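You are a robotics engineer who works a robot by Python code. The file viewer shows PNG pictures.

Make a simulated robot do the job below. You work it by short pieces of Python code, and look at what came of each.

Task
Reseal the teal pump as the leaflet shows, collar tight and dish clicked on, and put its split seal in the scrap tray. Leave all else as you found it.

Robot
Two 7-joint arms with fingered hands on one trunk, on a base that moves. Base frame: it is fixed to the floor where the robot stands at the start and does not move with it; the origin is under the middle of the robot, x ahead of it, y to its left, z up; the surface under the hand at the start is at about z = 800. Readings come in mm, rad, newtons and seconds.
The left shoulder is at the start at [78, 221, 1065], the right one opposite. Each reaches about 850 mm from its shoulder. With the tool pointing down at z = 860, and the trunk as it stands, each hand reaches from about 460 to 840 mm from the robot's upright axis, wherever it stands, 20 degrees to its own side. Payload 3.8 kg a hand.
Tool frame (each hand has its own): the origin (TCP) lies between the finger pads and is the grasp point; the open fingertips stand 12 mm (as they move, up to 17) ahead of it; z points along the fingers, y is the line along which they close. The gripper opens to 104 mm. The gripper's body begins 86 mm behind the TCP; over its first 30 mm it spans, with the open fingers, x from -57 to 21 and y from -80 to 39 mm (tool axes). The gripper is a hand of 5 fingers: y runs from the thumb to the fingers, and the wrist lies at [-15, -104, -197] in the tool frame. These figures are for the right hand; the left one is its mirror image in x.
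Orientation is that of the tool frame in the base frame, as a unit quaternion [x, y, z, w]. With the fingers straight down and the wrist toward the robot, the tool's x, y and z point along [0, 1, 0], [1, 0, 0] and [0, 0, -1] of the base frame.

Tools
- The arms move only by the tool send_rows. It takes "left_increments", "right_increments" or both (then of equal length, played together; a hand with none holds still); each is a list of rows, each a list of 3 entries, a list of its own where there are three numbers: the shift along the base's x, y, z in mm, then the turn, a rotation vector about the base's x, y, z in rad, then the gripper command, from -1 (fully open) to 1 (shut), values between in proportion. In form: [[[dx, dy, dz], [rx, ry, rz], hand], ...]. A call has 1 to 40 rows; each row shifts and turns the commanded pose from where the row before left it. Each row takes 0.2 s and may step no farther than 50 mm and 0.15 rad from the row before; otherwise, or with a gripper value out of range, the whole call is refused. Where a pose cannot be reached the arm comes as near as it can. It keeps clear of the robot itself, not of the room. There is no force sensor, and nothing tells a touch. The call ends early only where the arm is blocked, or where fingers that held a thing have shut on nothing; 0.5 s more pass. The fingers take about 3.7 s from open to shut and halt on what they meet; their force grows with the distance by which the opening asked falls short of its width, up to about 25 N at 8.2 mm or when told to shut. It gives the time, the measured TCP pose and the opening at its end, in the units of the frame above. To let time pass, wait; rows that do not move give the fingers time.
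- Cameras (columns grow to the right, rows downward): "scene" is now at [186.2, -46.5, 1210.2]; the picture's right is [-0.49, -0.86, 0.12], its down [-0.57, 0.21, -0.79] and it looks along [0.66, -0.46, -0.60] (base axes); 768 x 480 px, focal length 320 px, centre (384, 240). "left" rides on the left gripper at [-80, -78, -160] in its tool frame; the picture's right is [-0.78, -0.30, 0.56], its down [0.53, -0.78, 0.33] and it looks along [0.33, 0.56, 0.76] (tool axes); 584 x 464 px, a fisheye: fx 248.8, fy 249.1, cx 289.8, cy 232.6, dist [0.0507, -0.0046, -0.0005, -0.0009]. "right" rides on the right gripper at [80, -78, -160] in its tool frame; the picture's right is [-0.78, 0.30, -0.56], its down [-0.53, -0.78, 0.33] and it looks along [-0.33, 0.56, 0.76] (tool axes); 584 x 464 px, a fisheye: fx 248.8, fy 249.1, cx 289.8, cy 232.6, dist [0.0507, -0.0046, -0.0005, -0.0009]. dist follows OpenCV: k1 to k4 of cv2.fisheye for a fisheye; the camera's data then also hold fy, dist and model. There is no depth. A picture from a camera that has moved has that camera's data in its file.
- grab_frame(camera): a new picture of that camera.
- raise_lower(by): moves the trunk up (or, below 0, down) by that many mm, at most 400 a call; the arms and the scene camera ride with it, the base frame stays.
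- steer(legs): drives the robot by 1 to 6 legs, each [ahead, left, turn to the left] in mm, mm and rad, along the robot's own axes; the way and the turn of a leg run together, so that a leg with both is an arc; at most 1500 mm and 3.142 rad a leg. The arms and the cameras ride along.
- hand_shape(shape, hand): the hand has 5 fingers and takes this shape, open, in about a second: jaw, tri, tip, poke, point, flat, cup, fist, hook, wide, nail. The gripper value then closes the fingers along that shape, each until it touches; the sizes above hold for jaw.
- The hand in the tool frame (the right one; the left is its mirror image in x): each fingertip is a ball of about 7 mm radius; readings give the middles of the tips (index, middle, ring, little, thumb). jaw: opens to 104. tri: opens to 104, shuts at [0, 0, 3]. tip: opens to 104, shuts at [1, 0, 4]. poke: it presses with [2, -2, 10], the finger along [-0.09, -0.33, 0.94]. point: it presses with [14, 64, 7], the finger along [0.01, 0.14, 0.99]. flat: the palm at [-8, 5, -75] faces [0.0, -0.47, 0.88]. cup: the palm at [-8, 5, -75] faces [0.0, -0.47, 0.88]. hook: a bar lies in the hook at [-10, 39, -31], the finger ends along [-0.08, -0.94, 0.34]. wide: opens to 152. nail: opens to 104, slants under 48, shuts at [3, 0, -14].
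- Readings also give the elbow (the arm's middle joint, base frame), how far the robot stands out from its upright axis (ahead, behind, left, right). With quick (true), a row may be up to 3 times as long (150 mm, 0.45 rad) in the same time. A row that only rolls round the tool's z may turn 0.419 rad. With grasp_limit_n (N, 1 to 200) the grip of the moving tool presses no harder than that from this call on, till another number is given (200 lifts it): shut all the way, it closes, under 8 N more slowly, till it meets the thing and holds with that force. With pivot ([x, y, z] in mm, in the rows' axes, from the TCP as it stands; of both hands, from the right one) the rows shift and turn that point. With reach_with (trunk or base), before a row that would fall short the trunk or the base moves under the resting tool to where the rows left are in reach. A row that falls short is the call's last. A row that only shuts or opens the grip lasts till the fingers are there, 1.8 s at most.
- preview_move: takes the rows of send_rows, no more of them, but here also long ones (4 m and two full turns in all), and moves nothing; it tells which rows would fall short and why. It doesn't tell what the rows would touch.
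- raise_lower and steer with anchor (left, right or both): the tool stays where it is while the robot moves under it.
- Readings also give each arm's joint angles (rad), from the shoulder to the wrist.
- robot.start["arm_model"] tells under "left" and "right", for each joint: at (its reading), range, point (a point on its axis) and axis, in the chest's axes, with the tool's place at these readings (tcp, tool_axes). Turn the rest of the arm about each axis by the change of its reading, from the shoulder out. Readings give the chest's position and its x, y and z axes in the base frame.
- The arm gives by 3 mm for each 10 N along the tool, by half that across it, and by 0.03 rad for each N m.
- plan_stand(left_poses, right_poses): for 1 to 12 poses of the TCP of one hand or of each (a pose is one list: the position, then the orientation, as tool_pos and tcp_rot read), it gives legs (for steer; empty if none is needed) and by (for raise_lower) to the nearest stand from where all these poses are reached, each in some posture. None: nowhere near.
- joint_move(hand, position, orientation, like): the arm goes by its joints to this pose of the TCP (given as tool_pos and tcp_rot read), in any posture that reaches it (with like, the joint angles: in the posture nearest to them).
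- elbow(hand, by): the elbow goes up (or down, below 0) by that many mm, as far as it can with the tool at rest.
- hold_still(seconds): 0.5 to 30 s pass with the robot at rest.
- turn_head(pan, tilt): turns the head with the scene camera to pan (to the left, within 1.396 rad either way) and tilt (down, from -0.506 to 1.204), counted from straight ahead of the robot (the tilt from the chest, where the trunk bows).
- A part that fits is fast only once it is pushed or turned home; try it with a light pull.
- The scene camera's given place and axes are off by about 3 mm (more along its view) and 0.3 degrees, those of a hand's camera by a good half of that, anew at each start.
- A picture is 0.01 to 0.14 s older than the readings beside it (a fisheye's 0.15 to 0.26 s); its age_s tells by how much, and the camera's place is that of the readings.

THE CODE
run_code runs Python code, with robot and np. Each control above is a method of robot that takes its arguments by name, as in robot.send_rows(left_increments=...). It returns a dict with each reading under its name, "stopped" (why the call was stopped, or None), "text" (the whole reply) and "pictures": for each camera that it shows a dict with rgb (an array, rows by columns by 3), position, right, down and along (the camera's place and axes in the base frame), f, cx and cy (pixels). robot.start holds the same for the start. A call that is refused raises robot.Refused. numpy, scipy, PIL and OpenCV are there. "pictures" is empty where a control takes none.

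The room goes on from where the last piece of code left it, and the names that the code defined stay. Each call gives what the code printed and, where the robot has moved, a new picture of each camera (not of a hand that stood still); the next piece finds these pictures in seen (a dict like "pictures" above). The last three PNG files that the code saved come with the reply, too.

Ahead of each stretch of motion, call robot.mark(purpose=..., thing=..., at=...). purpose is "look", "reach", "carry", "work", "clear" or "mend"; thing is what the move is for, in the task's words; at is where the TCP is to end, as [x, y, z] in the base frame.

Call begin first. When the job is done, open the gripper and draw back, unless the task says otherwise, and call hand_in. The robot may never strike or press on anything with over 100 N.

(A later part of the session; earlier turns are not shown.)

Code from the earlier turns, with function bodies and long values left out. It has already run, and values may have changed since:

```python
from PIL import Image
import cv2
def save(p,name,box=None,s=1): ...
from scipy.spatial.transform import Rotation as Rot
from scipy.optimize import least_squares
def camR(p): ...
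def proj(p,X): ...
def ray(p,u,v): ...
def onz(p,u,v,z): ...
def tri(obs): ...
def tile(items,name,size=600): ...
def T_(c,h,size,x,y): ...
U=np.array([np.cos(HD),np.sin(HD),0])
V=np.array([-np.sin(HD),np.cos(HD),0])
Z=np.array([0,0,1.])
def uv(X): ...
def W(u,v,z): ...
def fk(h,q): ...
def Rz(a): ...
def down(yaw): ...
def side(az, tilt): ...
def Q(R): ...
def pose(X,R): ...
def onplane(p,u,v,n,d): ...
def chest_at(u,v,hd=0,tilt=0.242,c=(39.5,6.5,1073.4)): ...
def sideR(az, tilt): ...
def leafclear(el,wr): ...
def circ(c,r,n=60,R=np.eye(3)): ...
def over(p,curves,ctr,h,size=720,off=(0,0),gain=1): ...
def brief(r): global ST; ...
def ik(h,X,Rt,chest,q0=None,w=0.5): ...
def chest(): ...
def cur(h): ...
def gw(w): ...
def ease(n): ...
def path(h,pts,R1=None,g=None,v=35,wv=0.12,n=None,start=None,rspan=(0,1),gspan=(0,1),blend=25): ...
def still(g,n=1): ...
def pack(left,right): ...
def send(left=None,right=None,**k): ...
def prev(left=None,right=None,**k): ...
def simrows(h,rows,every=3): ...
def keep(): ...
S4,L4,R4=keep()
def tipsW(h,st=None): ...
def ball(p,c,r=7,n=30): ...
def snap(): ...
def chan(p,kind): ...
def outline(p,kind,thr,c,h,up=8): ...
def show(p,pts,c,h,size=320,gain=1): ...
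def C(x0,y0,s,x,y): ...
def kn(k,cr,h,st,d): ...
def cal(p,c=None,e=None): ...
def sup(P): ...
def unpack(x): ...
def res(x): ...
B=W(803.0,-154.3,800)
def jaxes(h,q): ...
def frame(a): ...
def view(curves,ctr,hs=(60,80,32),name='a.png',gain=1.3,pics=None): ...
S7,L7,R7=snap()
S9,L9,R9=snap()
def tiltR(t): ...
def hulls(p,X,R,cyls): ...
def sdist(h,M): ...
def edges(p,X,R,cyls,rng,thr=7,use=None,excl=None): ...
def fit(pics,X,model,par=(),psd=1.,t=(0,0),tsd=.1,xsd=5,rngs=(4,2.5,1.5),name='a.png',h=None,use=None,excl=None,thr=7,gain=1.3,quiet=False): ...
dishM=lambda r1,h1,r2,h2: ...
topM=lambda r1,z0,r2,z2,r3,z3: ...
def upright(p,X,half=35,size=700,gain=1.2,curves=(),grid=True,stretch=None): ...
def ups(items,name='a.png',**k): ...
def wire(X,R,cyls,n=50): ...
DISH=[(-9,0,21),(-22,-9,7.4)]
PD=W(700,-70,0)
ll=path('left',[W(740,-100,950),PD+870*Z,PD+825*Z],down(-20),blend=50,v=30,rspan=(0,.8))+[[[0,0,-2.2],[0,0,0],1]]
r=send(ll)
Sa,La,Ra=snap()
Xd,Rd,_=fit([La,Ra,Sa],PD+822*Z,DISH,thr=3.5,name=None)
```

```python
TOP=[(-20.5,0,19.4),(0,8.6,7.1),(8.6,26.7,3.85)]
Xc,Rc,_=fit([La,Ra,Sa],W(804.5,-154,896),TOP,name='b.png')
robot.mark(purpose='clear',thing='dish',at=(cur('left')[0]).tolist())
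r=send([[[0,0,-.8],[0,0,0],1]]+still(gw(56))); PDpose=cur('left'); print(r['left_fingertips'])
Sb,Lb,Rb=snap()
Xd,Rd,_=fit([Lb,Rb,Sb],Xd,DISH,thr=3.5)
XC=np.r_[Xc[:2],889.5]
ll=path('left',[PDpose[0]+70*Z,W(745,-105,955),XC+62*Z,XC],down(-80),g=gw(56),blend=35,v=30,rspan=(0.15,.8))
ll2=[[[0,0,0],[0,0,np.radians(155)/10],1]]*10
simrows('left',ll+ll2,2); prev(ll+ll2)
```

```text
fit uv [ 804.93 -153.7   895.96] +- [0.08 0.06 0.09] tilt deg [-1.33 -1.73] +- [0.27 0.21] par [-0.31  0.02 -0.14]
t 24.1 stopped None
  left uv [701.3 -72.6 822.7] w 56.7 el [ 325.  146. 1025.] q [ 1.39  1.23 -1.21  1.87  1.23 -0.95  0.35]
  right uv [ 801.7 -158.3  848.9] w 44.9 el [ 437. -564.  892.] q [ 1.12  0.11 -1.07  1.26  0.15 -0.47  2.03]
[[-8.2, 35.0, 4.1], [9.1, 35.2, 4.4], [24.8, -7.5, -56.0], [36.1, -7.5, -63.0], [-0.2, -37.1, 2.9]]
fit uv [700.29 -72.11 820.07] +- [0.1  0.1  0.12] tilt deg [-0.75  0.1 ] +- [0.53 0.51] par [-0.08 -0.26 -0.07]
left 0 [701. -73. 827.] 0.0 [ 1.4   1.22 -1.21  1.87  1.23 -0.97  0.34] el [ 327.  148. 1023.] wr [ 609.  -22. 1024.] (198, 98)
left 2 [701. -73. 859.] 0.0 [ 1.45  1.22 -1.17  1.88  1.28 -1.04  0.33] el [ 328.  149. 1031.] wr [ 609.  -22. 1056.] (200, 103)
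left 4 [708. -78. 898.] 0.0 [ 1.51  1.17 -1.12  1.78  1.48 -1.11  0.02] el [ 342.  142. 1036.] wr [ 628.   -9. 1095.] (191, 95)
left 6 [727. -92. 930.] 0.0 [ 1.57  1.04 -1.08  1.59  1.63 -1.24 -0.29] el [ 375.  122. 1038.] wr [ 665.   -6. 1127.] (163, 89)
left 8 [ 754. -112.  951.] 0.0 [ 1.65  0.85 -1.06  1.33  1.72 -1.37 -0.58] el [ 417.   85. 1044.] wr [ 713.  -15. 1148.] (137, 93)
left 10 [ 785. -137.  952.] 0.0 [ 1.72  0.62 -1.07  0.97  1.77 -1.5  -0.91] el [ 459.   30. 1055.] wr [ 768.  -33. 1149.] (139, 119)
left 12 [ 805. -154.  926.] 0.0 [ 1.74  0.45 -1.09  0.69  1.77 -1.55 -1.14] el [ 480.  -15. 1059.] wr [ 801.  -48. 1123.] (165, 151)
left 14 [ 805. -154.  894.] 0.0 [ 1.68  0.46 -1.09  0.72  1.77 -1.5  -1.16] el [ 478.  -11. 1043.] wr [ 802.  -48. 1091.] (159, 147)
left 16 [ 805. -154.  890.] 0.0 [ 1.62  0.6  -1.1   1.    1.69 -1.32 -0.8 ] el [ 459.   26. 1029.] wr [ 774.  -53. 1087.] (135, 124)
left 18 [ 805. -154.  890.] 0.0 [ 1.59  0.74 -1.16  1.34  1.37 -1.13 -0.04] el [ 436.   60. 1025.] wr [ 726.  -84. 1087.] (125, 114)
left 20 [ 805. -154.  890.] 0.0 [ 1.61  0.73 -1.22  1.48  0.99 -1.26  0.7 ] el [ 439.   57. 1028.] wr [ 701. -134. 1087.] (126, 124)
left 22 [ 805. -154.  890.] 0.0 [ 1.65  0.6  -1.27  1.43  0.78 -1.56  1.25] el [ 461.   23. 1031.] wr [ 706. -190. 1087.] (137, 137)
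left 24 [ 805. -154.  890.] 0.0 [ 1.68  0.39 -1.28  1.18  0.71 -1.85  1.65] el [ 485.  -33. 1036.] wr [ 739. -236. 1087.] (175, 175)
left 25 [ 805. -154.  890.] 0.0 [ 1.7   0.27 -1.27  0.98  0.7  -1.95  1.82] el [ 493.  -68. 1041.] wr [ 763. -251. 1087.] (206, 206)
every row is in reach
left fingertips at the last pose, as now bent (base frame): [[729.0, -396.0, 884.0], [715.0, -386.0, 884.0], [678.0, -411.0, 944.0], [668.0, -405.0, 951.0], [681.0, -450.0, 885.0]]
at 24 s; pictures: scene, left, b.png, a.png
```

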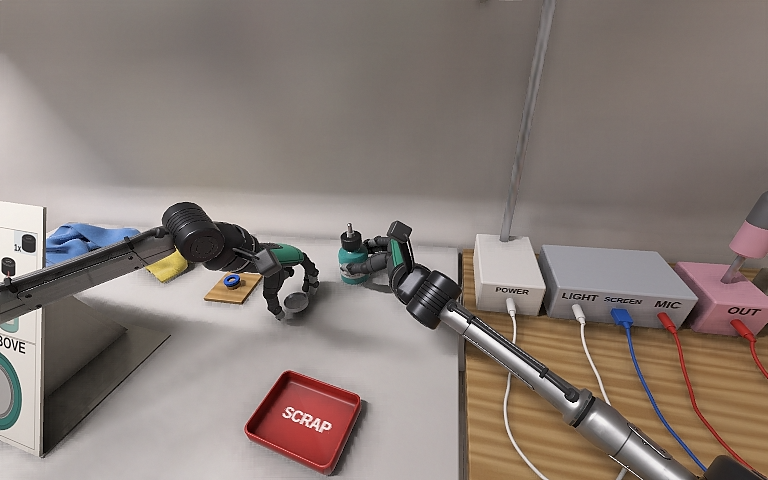

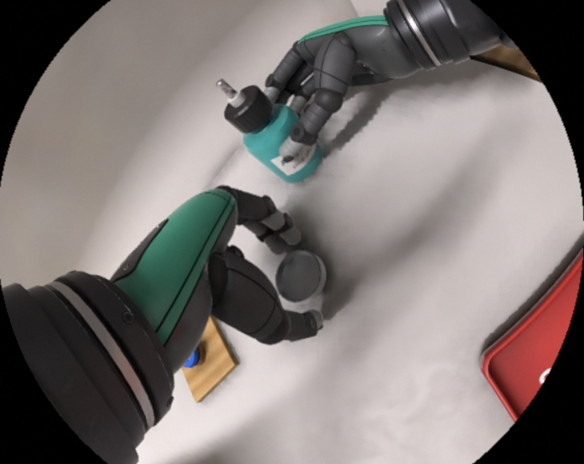

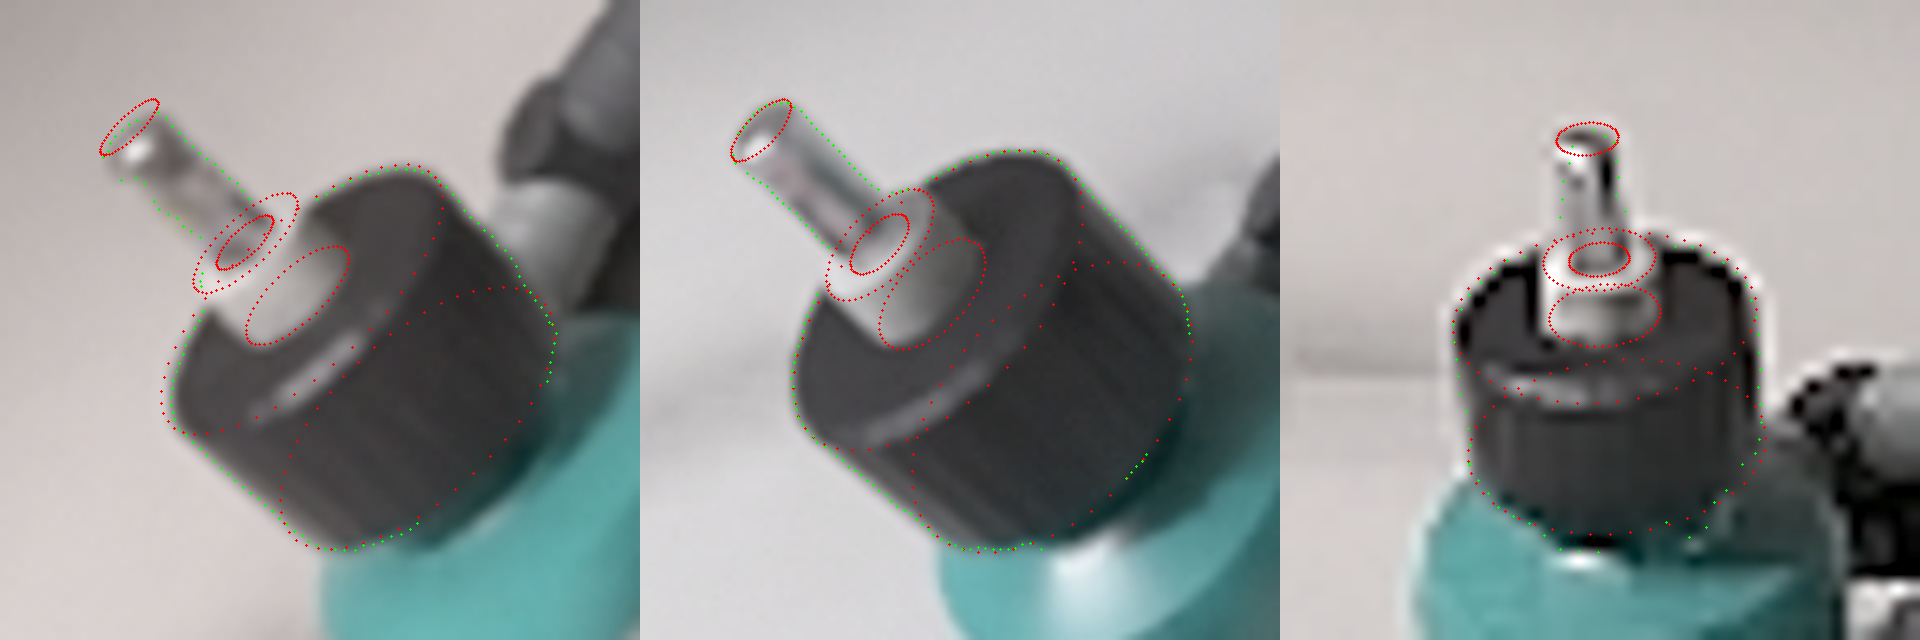

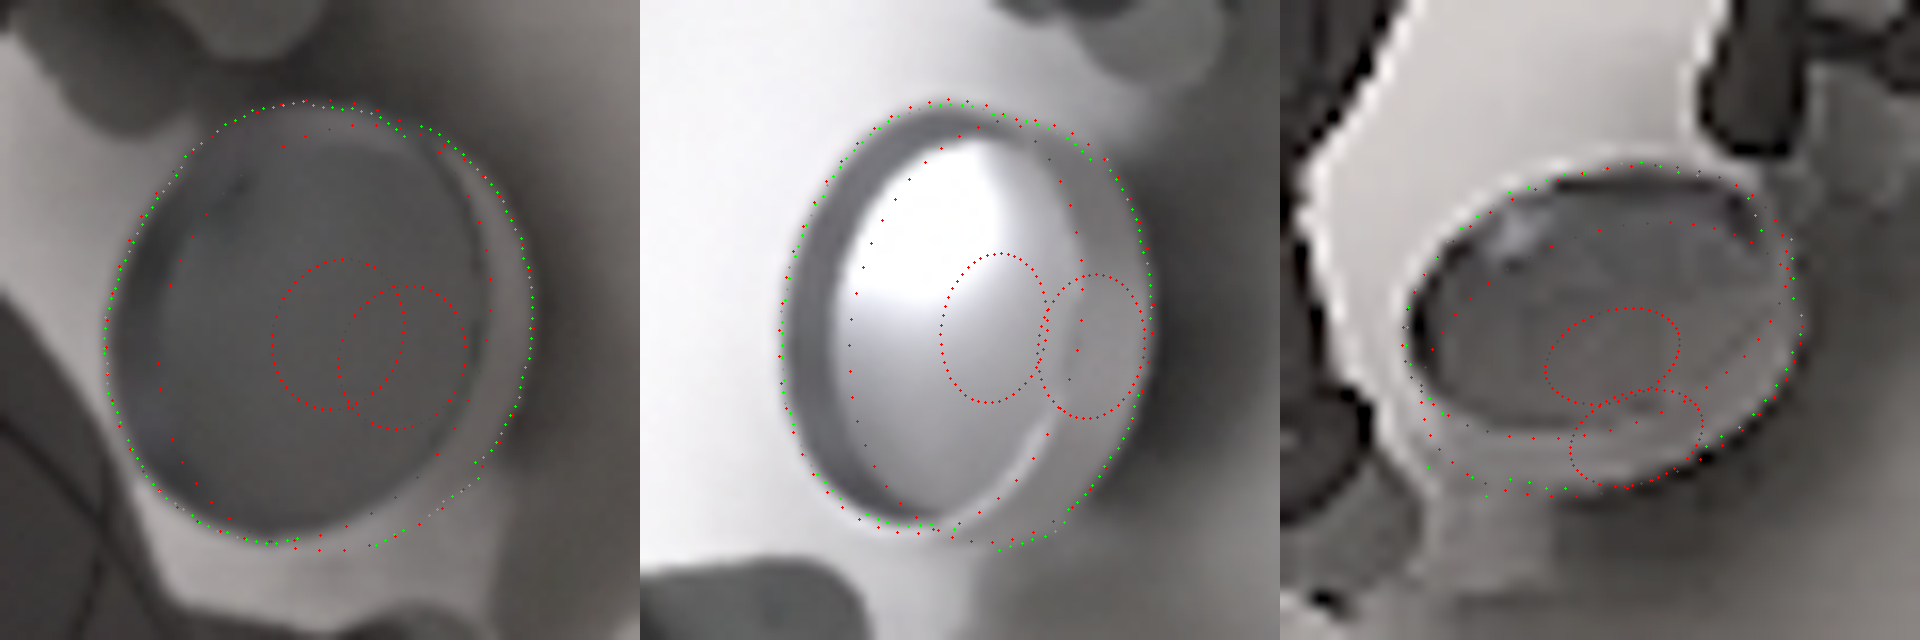

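```python
XDISH=Xd.copy()
XC=W(804.6,-153.1,889.5)
robot.mark(purpose='reach',thing='collar',at=XC.tolist())
ll=path('left',[PDpose[0]+70*Z,W(745,-105,955),XC+62*Z,XC+20*Z],down(-80),g=gw(56),blend=35,v=32,rspan=(0.15,.85))
r=send(ll)
r=send(path('left',[XC],down(-80),g=gw(50),v=10)+still(1)); print(r['left_fingertips'])
Sc,Lc,Rc_=snap()
fit([Lc,Rc_,Sc],Xc,TOP,h=70);
```

```text
t 27.6 stopped None
  left uv [ 802.1 -153.   908.7] w 56.7 el [ 480.   -4. 1050.] q [ 1.71  0.48 -1.1   0.74  1.79 -1.51 -1.15]
  right uv [ 801.9 -158.4  848.9] w 45.0 el [ 437. -564.  892.] q [ 1.12  0.11 -1.07  1.26  0.15 -0.47  2.03]
t 29.9 stopped None
  left uv [ 804.6 -152.5  889.5] w 30.8 el [ 477.  -10. 1039.] q [ 1.68  0.47 -1.1   0.72  1.78 -1.49 -1.17]
  right uv [ 801.8 -158.6  848.7] w 44.8 el [ 437. -564.  892.] q [ 1.12  0.11 -1.07  1.26  0.15 -0.48  2.03]
[[-9.5, 24.8, 4.3], [9.9, 20.5, 3.2], [25.2, -7.1, -60.9], [35.7, -7.3, -67.2], [0.5, -22.5, 2.8]]
fit uv [ 804.31 -153.16  895.7 ] +- [0.08 0.06 0.09] tilt deg [-1.76 -1.06] +- [0.24 0.26] par [ 0.07 -0.01 -0.14]
at 30 s; pictures: scene, left, a.png
```

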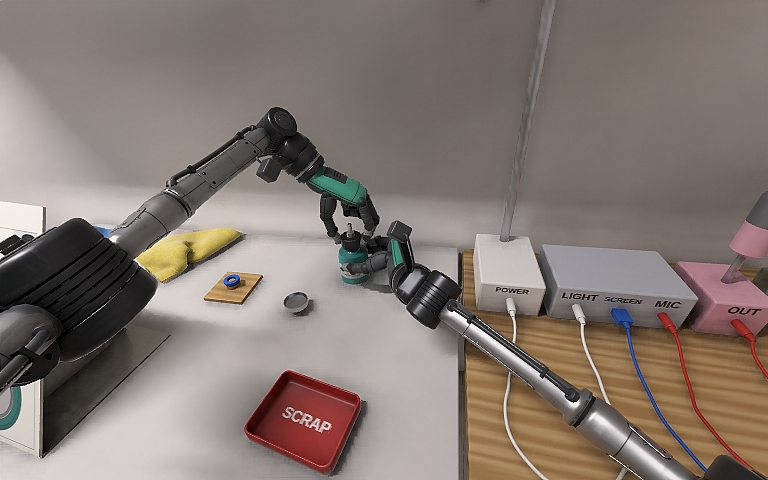

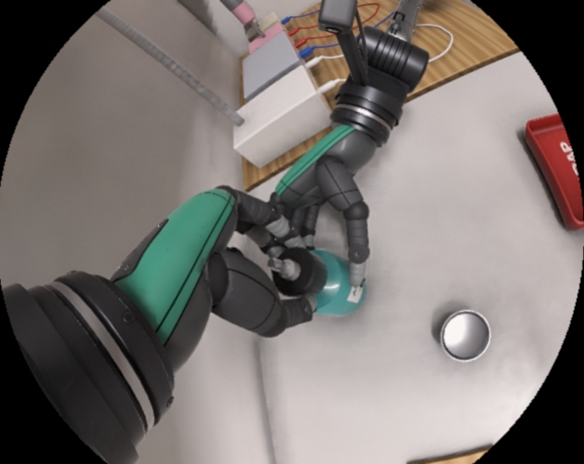

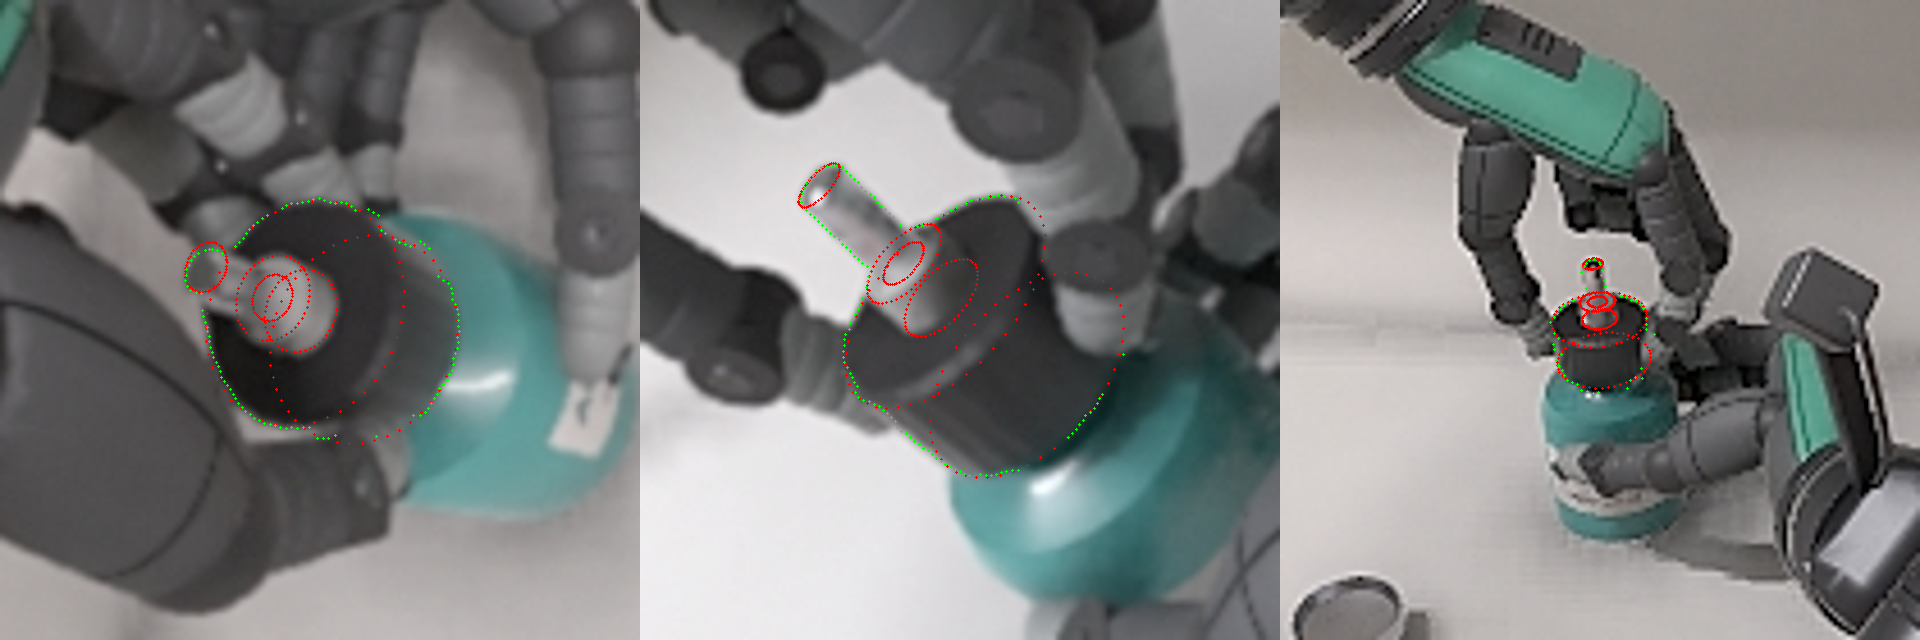

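```python
def roll(deg,dz=0,g=1,step=0.25):
    n=1
    while np.diff(ease(n)).max()*abs(np.radians(deg))>step: n+=1
    return [[[0,0,float(dz*s)],[0,0,float(np.radians(deg)*s)],g] for s in np.diff(ease(n))]
def yaw(h='left'):
    R=cur(h)[1]; return round(np.degrees(np.arctan2(R[:,1]@V,R[:,1]@U)),1),np.degrees(-uv(R[:,2])[:2]).round(2)
robot.mark(purpose='work',thing='collar',at=XC.tolist())
r=send(still(1,1)+roll(45,0.3,step=0.15)); print(r['left_fingertips'],yaw())
Sd,Ld,Rd_=snap()
fit([Ld,Rd_,Sd],Xc,TOP,h=70);
ups([(Rc_,Xc-20*Z),(Rd_,Xc-20*Z)],'b.png',half=50,gain=1.6);
tile([(Sc,(353,255),40),(Sd,(353,255),40)],'c.png',500)
```

```text
t 32.2 stopped None
  left uv [ 805.6 -152.5  889.4] w 28.6 el [ 441.   64. 1040.] q [ 1.65  0.76 -1.25  1.33  1.45 -1.1  -0.07]
  right uv [ 802.  -158.9  848.8] w 44.8 el [ 438. -563.  890.] q [ 1.12  0.11 -1.07  1.26  0.15 -0.47  2.03]
[[-9.0, 22.6, 4.2], [9.2, 20.1, 2.4], [25.0, -4.2, -65.0], [37.4, -5.0, -71.9], [0.5, -22.5, 2.8]] (np.float64(-35.0), array([ 0.07, -0.09]))
fit uv [ 804.77 -154.85  896.73] +- [0.13 0.11 0.13] tilt deg [-1.75 -3.13] +- [0.3  0.27] par [-0.09 -0.07 -0.14]
at 32 s; pictures: scene, left, a.png, b.png, c.png
```

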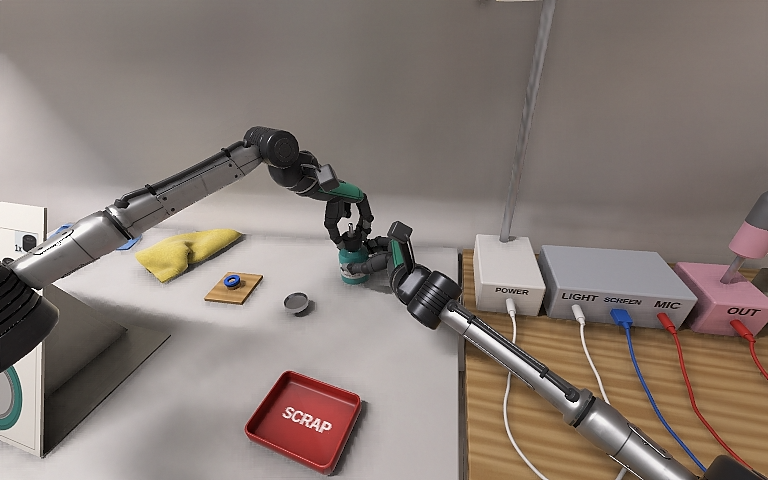

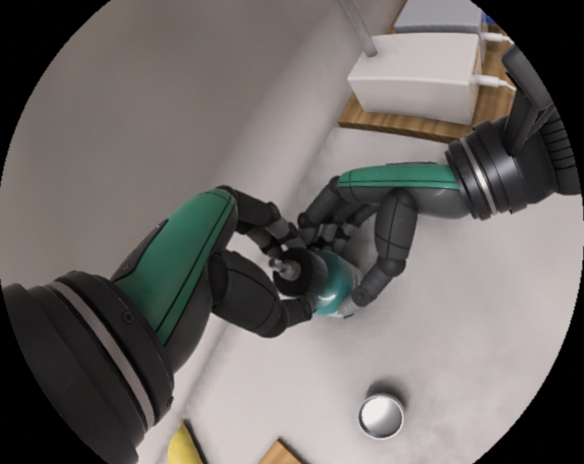

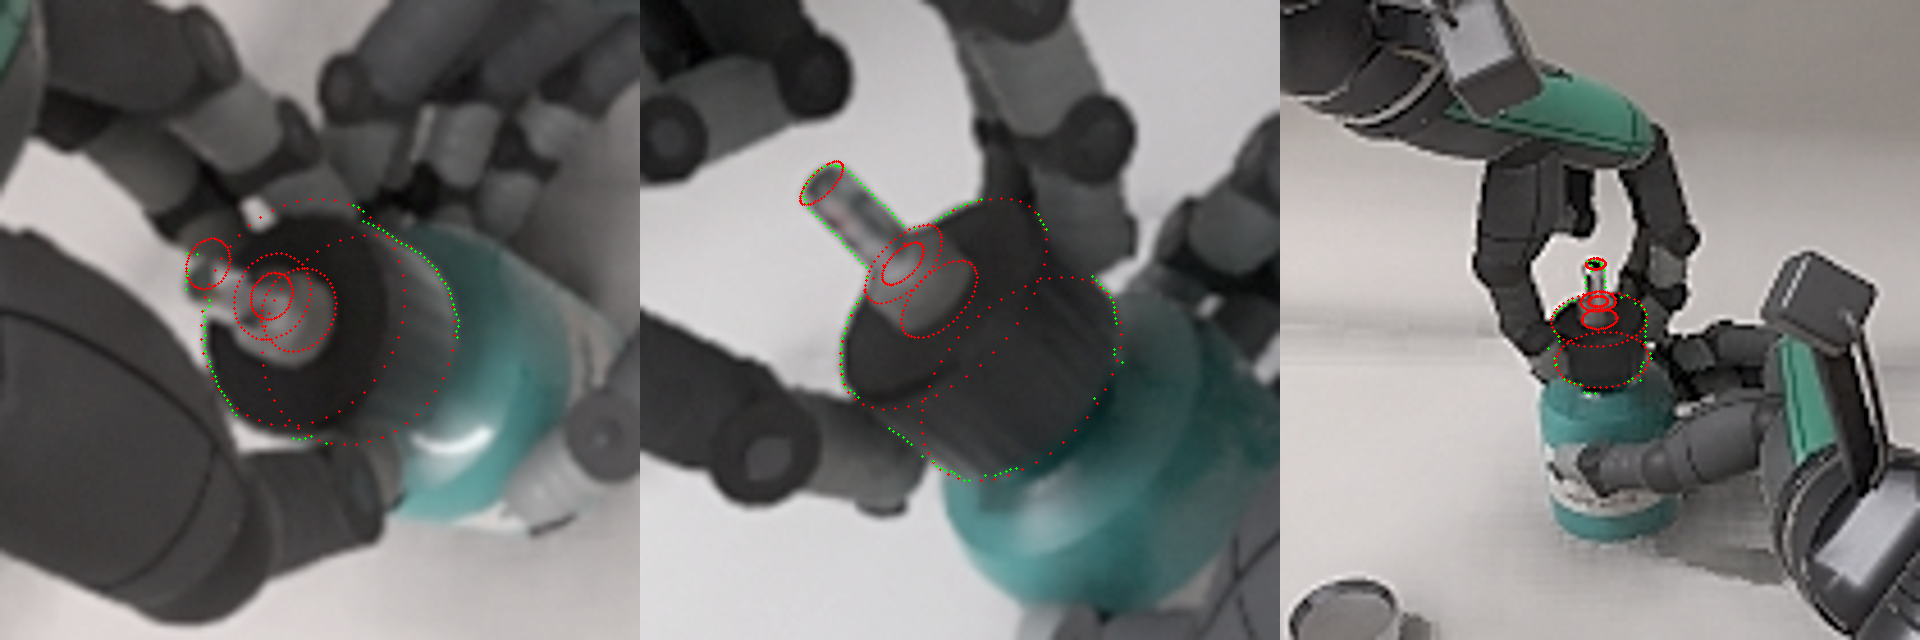

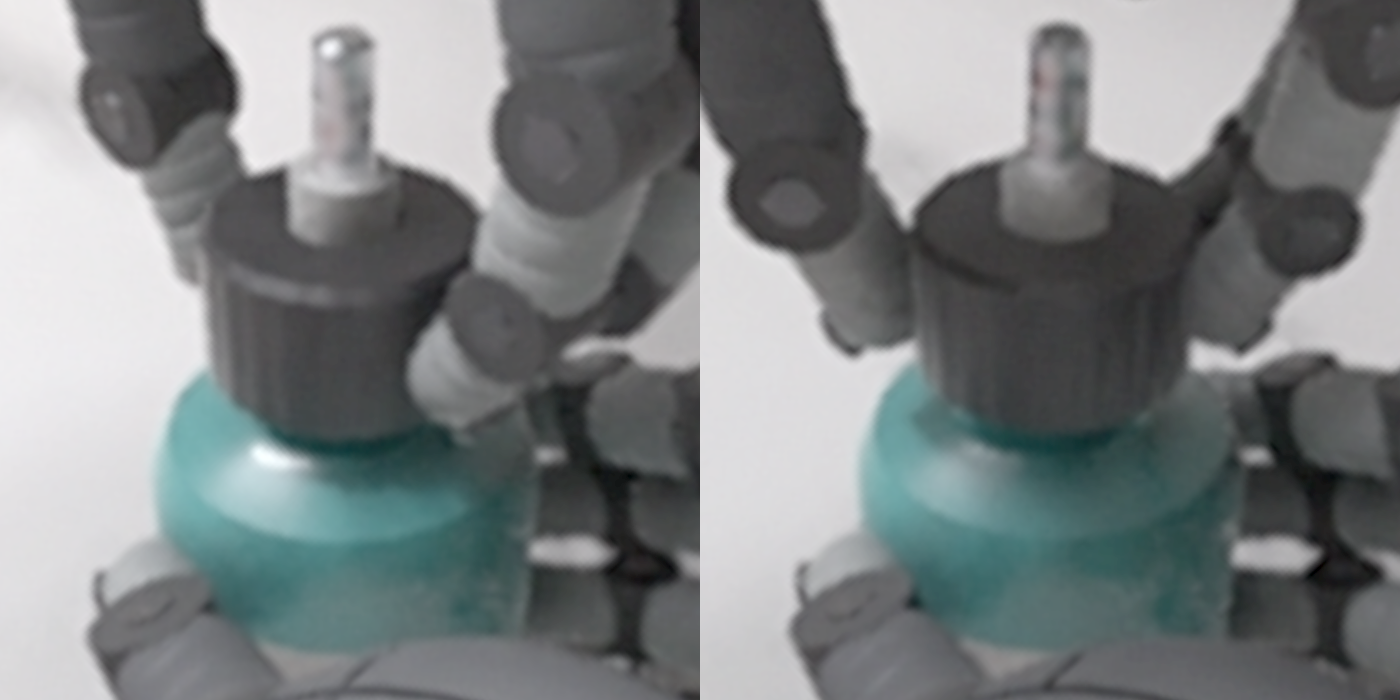

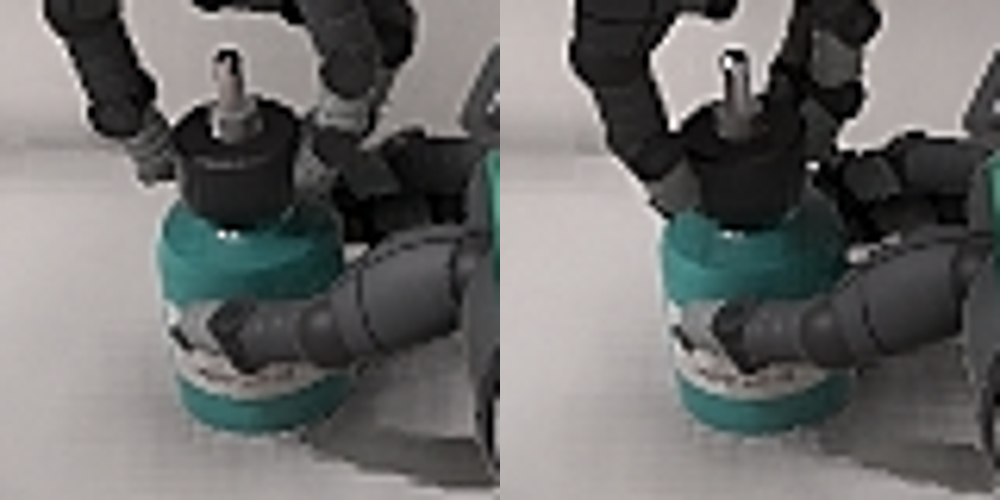

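```python
def tipcentre(h='left',rt=0.7):
    T=np.array(ST[h+'_fingertips'])[[0,1,4]]
    s=least_squares(lambda x:np.linalg.norm(T[:,:2]-x[:2],axis=1)-x[2]-[0,0,rt],[0,0,20]); return s.x
print(tipcentre())
def stroke(deg,dz,off,shift=(0,0,0),g=1,step=0.148):
    # roll about a vertical axis through tool point off=(x,y)
    R=cur('left')[1]; pv=R@np.r_[off,0]; rows=roll(deg,dz,g,step); out=[]
    for d,rv,gg in rows:
        pn=Rz(rv[2])@pv; out.append([(np.array(d)+pv-pn+np.array(shift)*rv[2]/np.radians(deg)).tolist(),rv,gg]); pv=pn
    return out
r=send(stroke(105,1.0,(-2.4,0),shift=0.8*V)); print(r['left_fingertips'],yaw(),tipcentre())
Se,Le,Re=snap()
colM=lambda dz:[(-20.5+dz,dz,19.4),(dz,8.6,7.1),(8.6,26.7,3.85)]
fit([Le,Re,Se],Xc,colM,(1,),psd=2,h=70);
ups([(Rb,Xc-20*Z),(Re,Xc-20*Z)],'b.png',half=50,gain=1.6);
```

```text
[-2.73  0.73 22.75]
t 35.8 stopped None
  left uv [ 802.7 -151.9  890.3] w 28.2 el [ 489.  -48. 1049.] q [ 1.74  0.34 -1.37  1.08  0.8  -1.9   1.81]
  right uv [ 801.6 -157.5  848.9] w 45.3 el [ 438. -563.  890.] q [ 1.13  0.1  -1.07  1.25  0.15 -0.47  2.03]
[[-7.6, 22.5, 3.9], [8.7, 21.1, 3.7], [25.0, -4.2, -65.0], [37.4, -5.0, -71.9], [0.7, -23.2, 2.8]] (np.float64(69.8), array([-0.11,  0.  ])) [-1.29  0.4  22.98]
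fit uv [ 803.91 -154.34  896.12] +- [0.08 0.11 0.2 ] tilt deg [ 2.11 -2.33] +- [0.48 0.49] par [ 3.25 -0.3  -0.06  0.02]
at 36 s; pictures: scene, left, a.png, b.png
```

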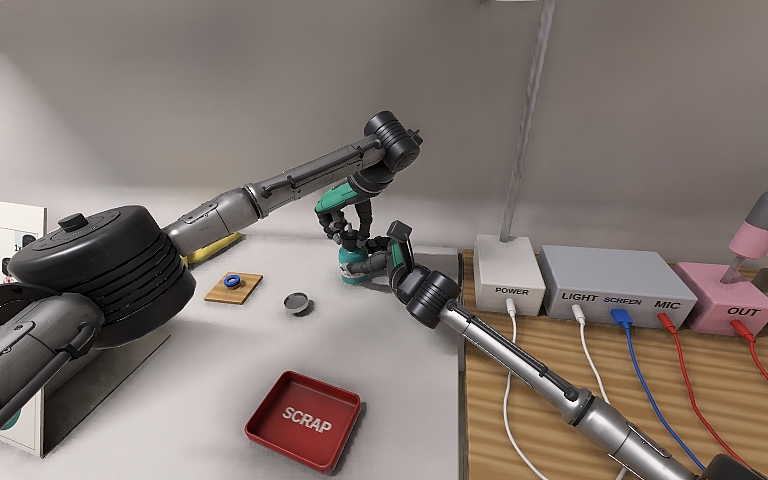

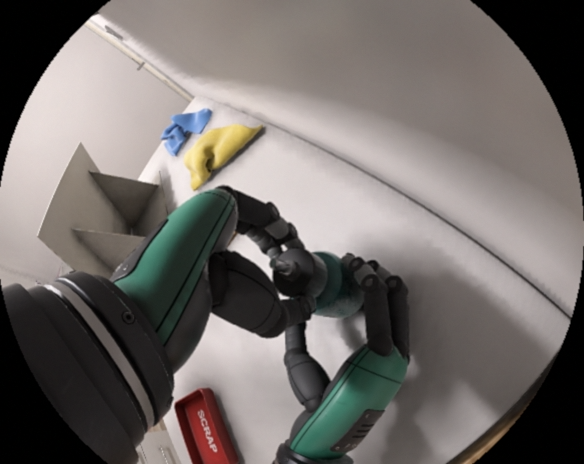

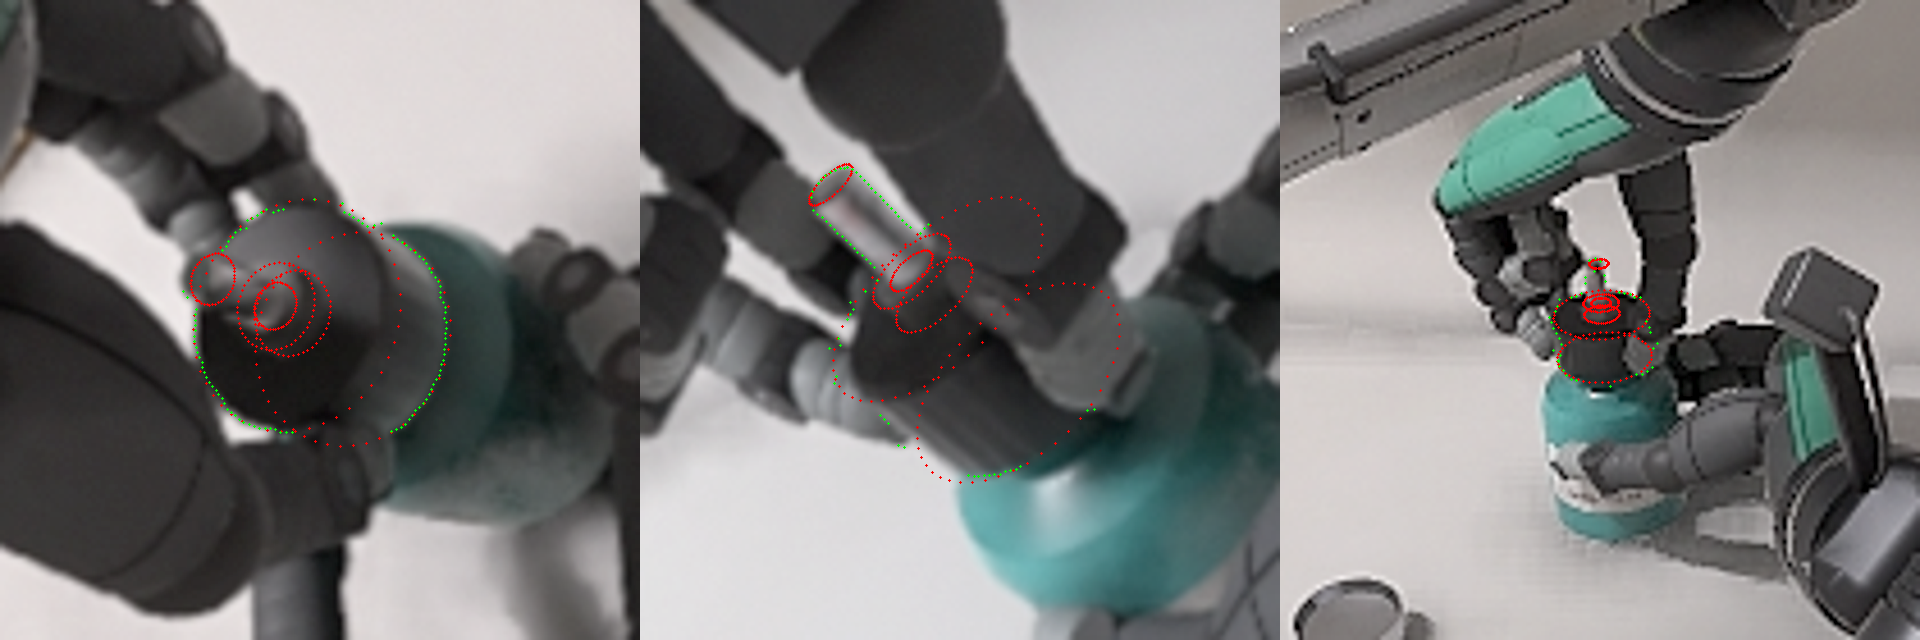

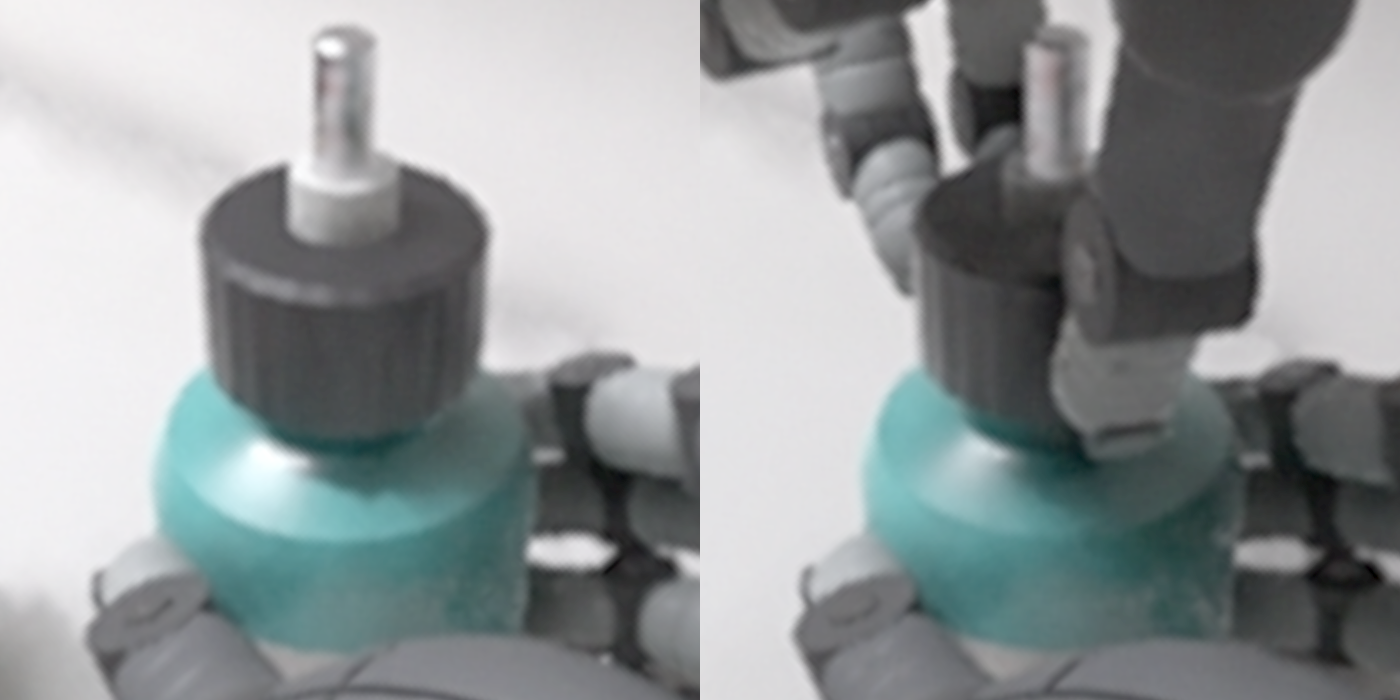

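```python
def rewind(y,X,w=50):
    r=send(still(gw(w)))
    X0,R=cur('left'); deg=y-yaw()[0]
    rows=roll(deg,0,gw(w),0.3); tot=sum(a[1][2] for a in rows)
    for a in rows: a[0]=((X-X0)*a[1][2]/tot).tolist()
    r=send(rows); print(yaw())
    d=X-cur('left')[0]; rv=Rot.from_matrix(down(y)@cur('left')[1].T).as_rotvec()
    r=send([[d.tolist(),rv.tolist(),gw(w-6)]]+still(1)); print(r['left_fingertips'],tipcentre())
XC=W(803.8,-153.2,891)
robot.mark(purpose='work',thing='collar',at=XC.tolist())
rewind(-80,XC)
Sf,Lf,Rf=snap()
fit([Lf,Rf,Sf],Xc,colM,(1.5,),psd=2,h=70,name=None);
r=send(still(1)+stroke(150,1.6,(-0.8,0))); print(r['left_fingertips'],yaw(),tipcentre())
Sg,Lg,Rg=snap()
ups([(Rf,Xc-20*Z),(Rg,Xc-20*Z)],'b.png',half=50,gain=1.6);
```

```text
t 37.3 stopped None
  left uv [ 802.4 -151.3  888.5] w 50.5 el [ 489.  -48. 1049.] q [ 1.74  0.34 -1.37  1.08  0.8  -1.9   1.81]
  right uv [ 802.2 -158.3  848. ] w 45.3 el [ 438. -563.  890.] q [ 1.12  0.11 -1.07  1.26  0.15 -0.47  2.03]
t 40.6 stopped None
  left uv [ 803.3 -152.9  891.7] w 50.4 el [ 476.   -4. 1043.] q [ 1.69  0.49 -1.13  0.75  1.8  -1.48 -1.15]
  right uv [ 802.3 -158.5  847.9] w 45.2 el [ 434. -564.  889.] q [ 1.12  0.11 -1.07  1.26  0.15 -0.47  2.03]
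(np.float64(-79.4), array([-0.17,  0.19]))
t 43.1 stopped None
  left uv [ 806.9 -154.2  893.1] w 32.2 el [ 480.  -10. 1044.] q [ 1.7   0.47 -1.13  0.72  1.8  -1.49 -1.17]
  right uv [ 802.1 -158.8  847.9] w 45.0 el [ 438. -565.  888.] q [ 1.12  0.11 -1.07  1.26  0.15 -0.47  2.03]
[[-9.6, 23.0, 4.1], [8.5, 20.4, 2.6], [25.2, -5.8, -64.3], [36.5, -6.6, -68.3], [0.5, -24.4, 1.7]] [-3.69 -0.16 23.9 ]
fit uv [ 804.22 -153.99  894.83] +- [0.08 0.07 0.17] tilt deg [-0.72 -0.16] +- [0.38 0.35] par [ 1.92 -0.09 -0.03 -0.07]
t 47.8 stopped None
  left uv [ 803.  -154.7  895.3] w 28.9 el [ 492.  -48. 1056.] q [ 1.77  0.34 -1.41  1.09  0.84 -1.89  1.82]
  right uv [ 803.4 -157.8  848.5] w 45.0 el [ 437. -566.  890.] q [ 1.13  0.1  -1.07  1.25  0.15 -0.47  2.03]
[[-10.0, 22.9, 3.8], [8.5, 20.4, 2.6], [26.0, -3.5, -65.2], [37.4, -6.2, -69.2], [-0.2, -22.9, 1.5]] (np.float64(69.5), array([-0.23,  0.23])) [-3.58  0.68 23.12]
at 48 s; pictures: scene, left, b.png
```

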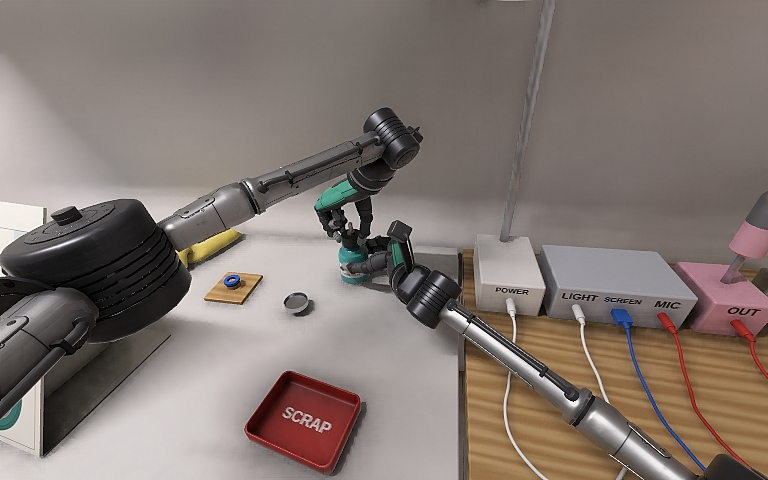

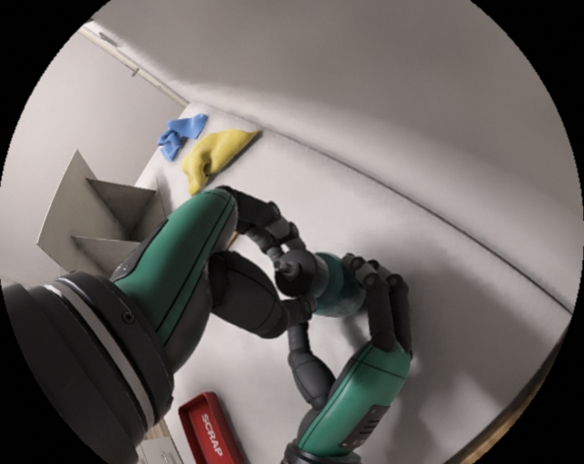

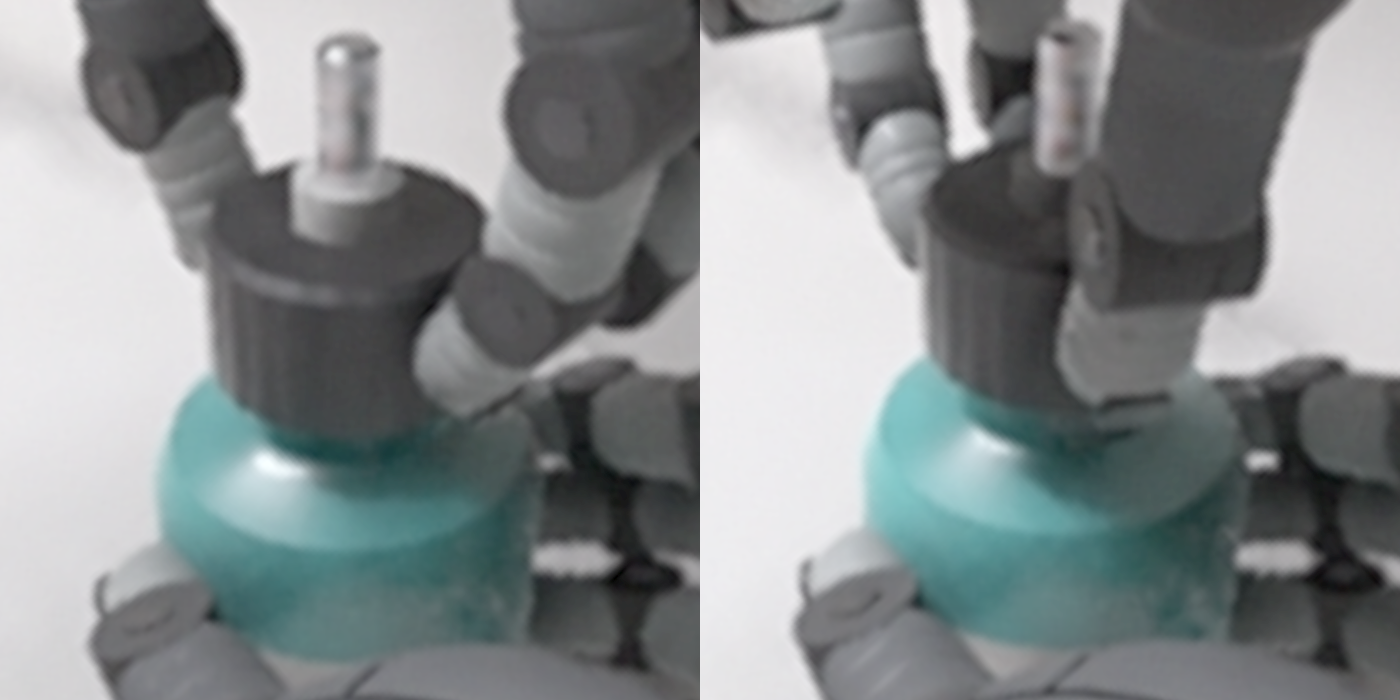

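```python
r=send([[(1.5*Z-0.6*U).tolist(),[0,0,0],1]]*2); print(r['left_fingertips'])
Sh,Lh,Rh=snap()
ups([(Rg,Xc-20*Z),(Rh,Xc-20*Z)],'b.png',half=50,gain=1.6);
```

```text
t 48.5 stopped None
  left uv [ 802.  -153.6  896. ] w 28.8 el [ 492.  -48. 1056.] q [ 1.77  0.35 -1.4   1.1   0.84 -1.9   1.82]
  right uv [ 803.1 -160.1  848.7] w 45.0 el [ 439. -565.  890.] q [ 1.13  0.11 -1.07  1.26  0.15 -0.47  2.03]
[[-10.0, 22.9, 3.8], [8.5, 20.4, 2.6], [26.0, -3.5, -65.2], [37.4, -6.2, -69.2], [0.3, -22.2, 2.8]]
at 49 s; pictures: scene, b.png
```

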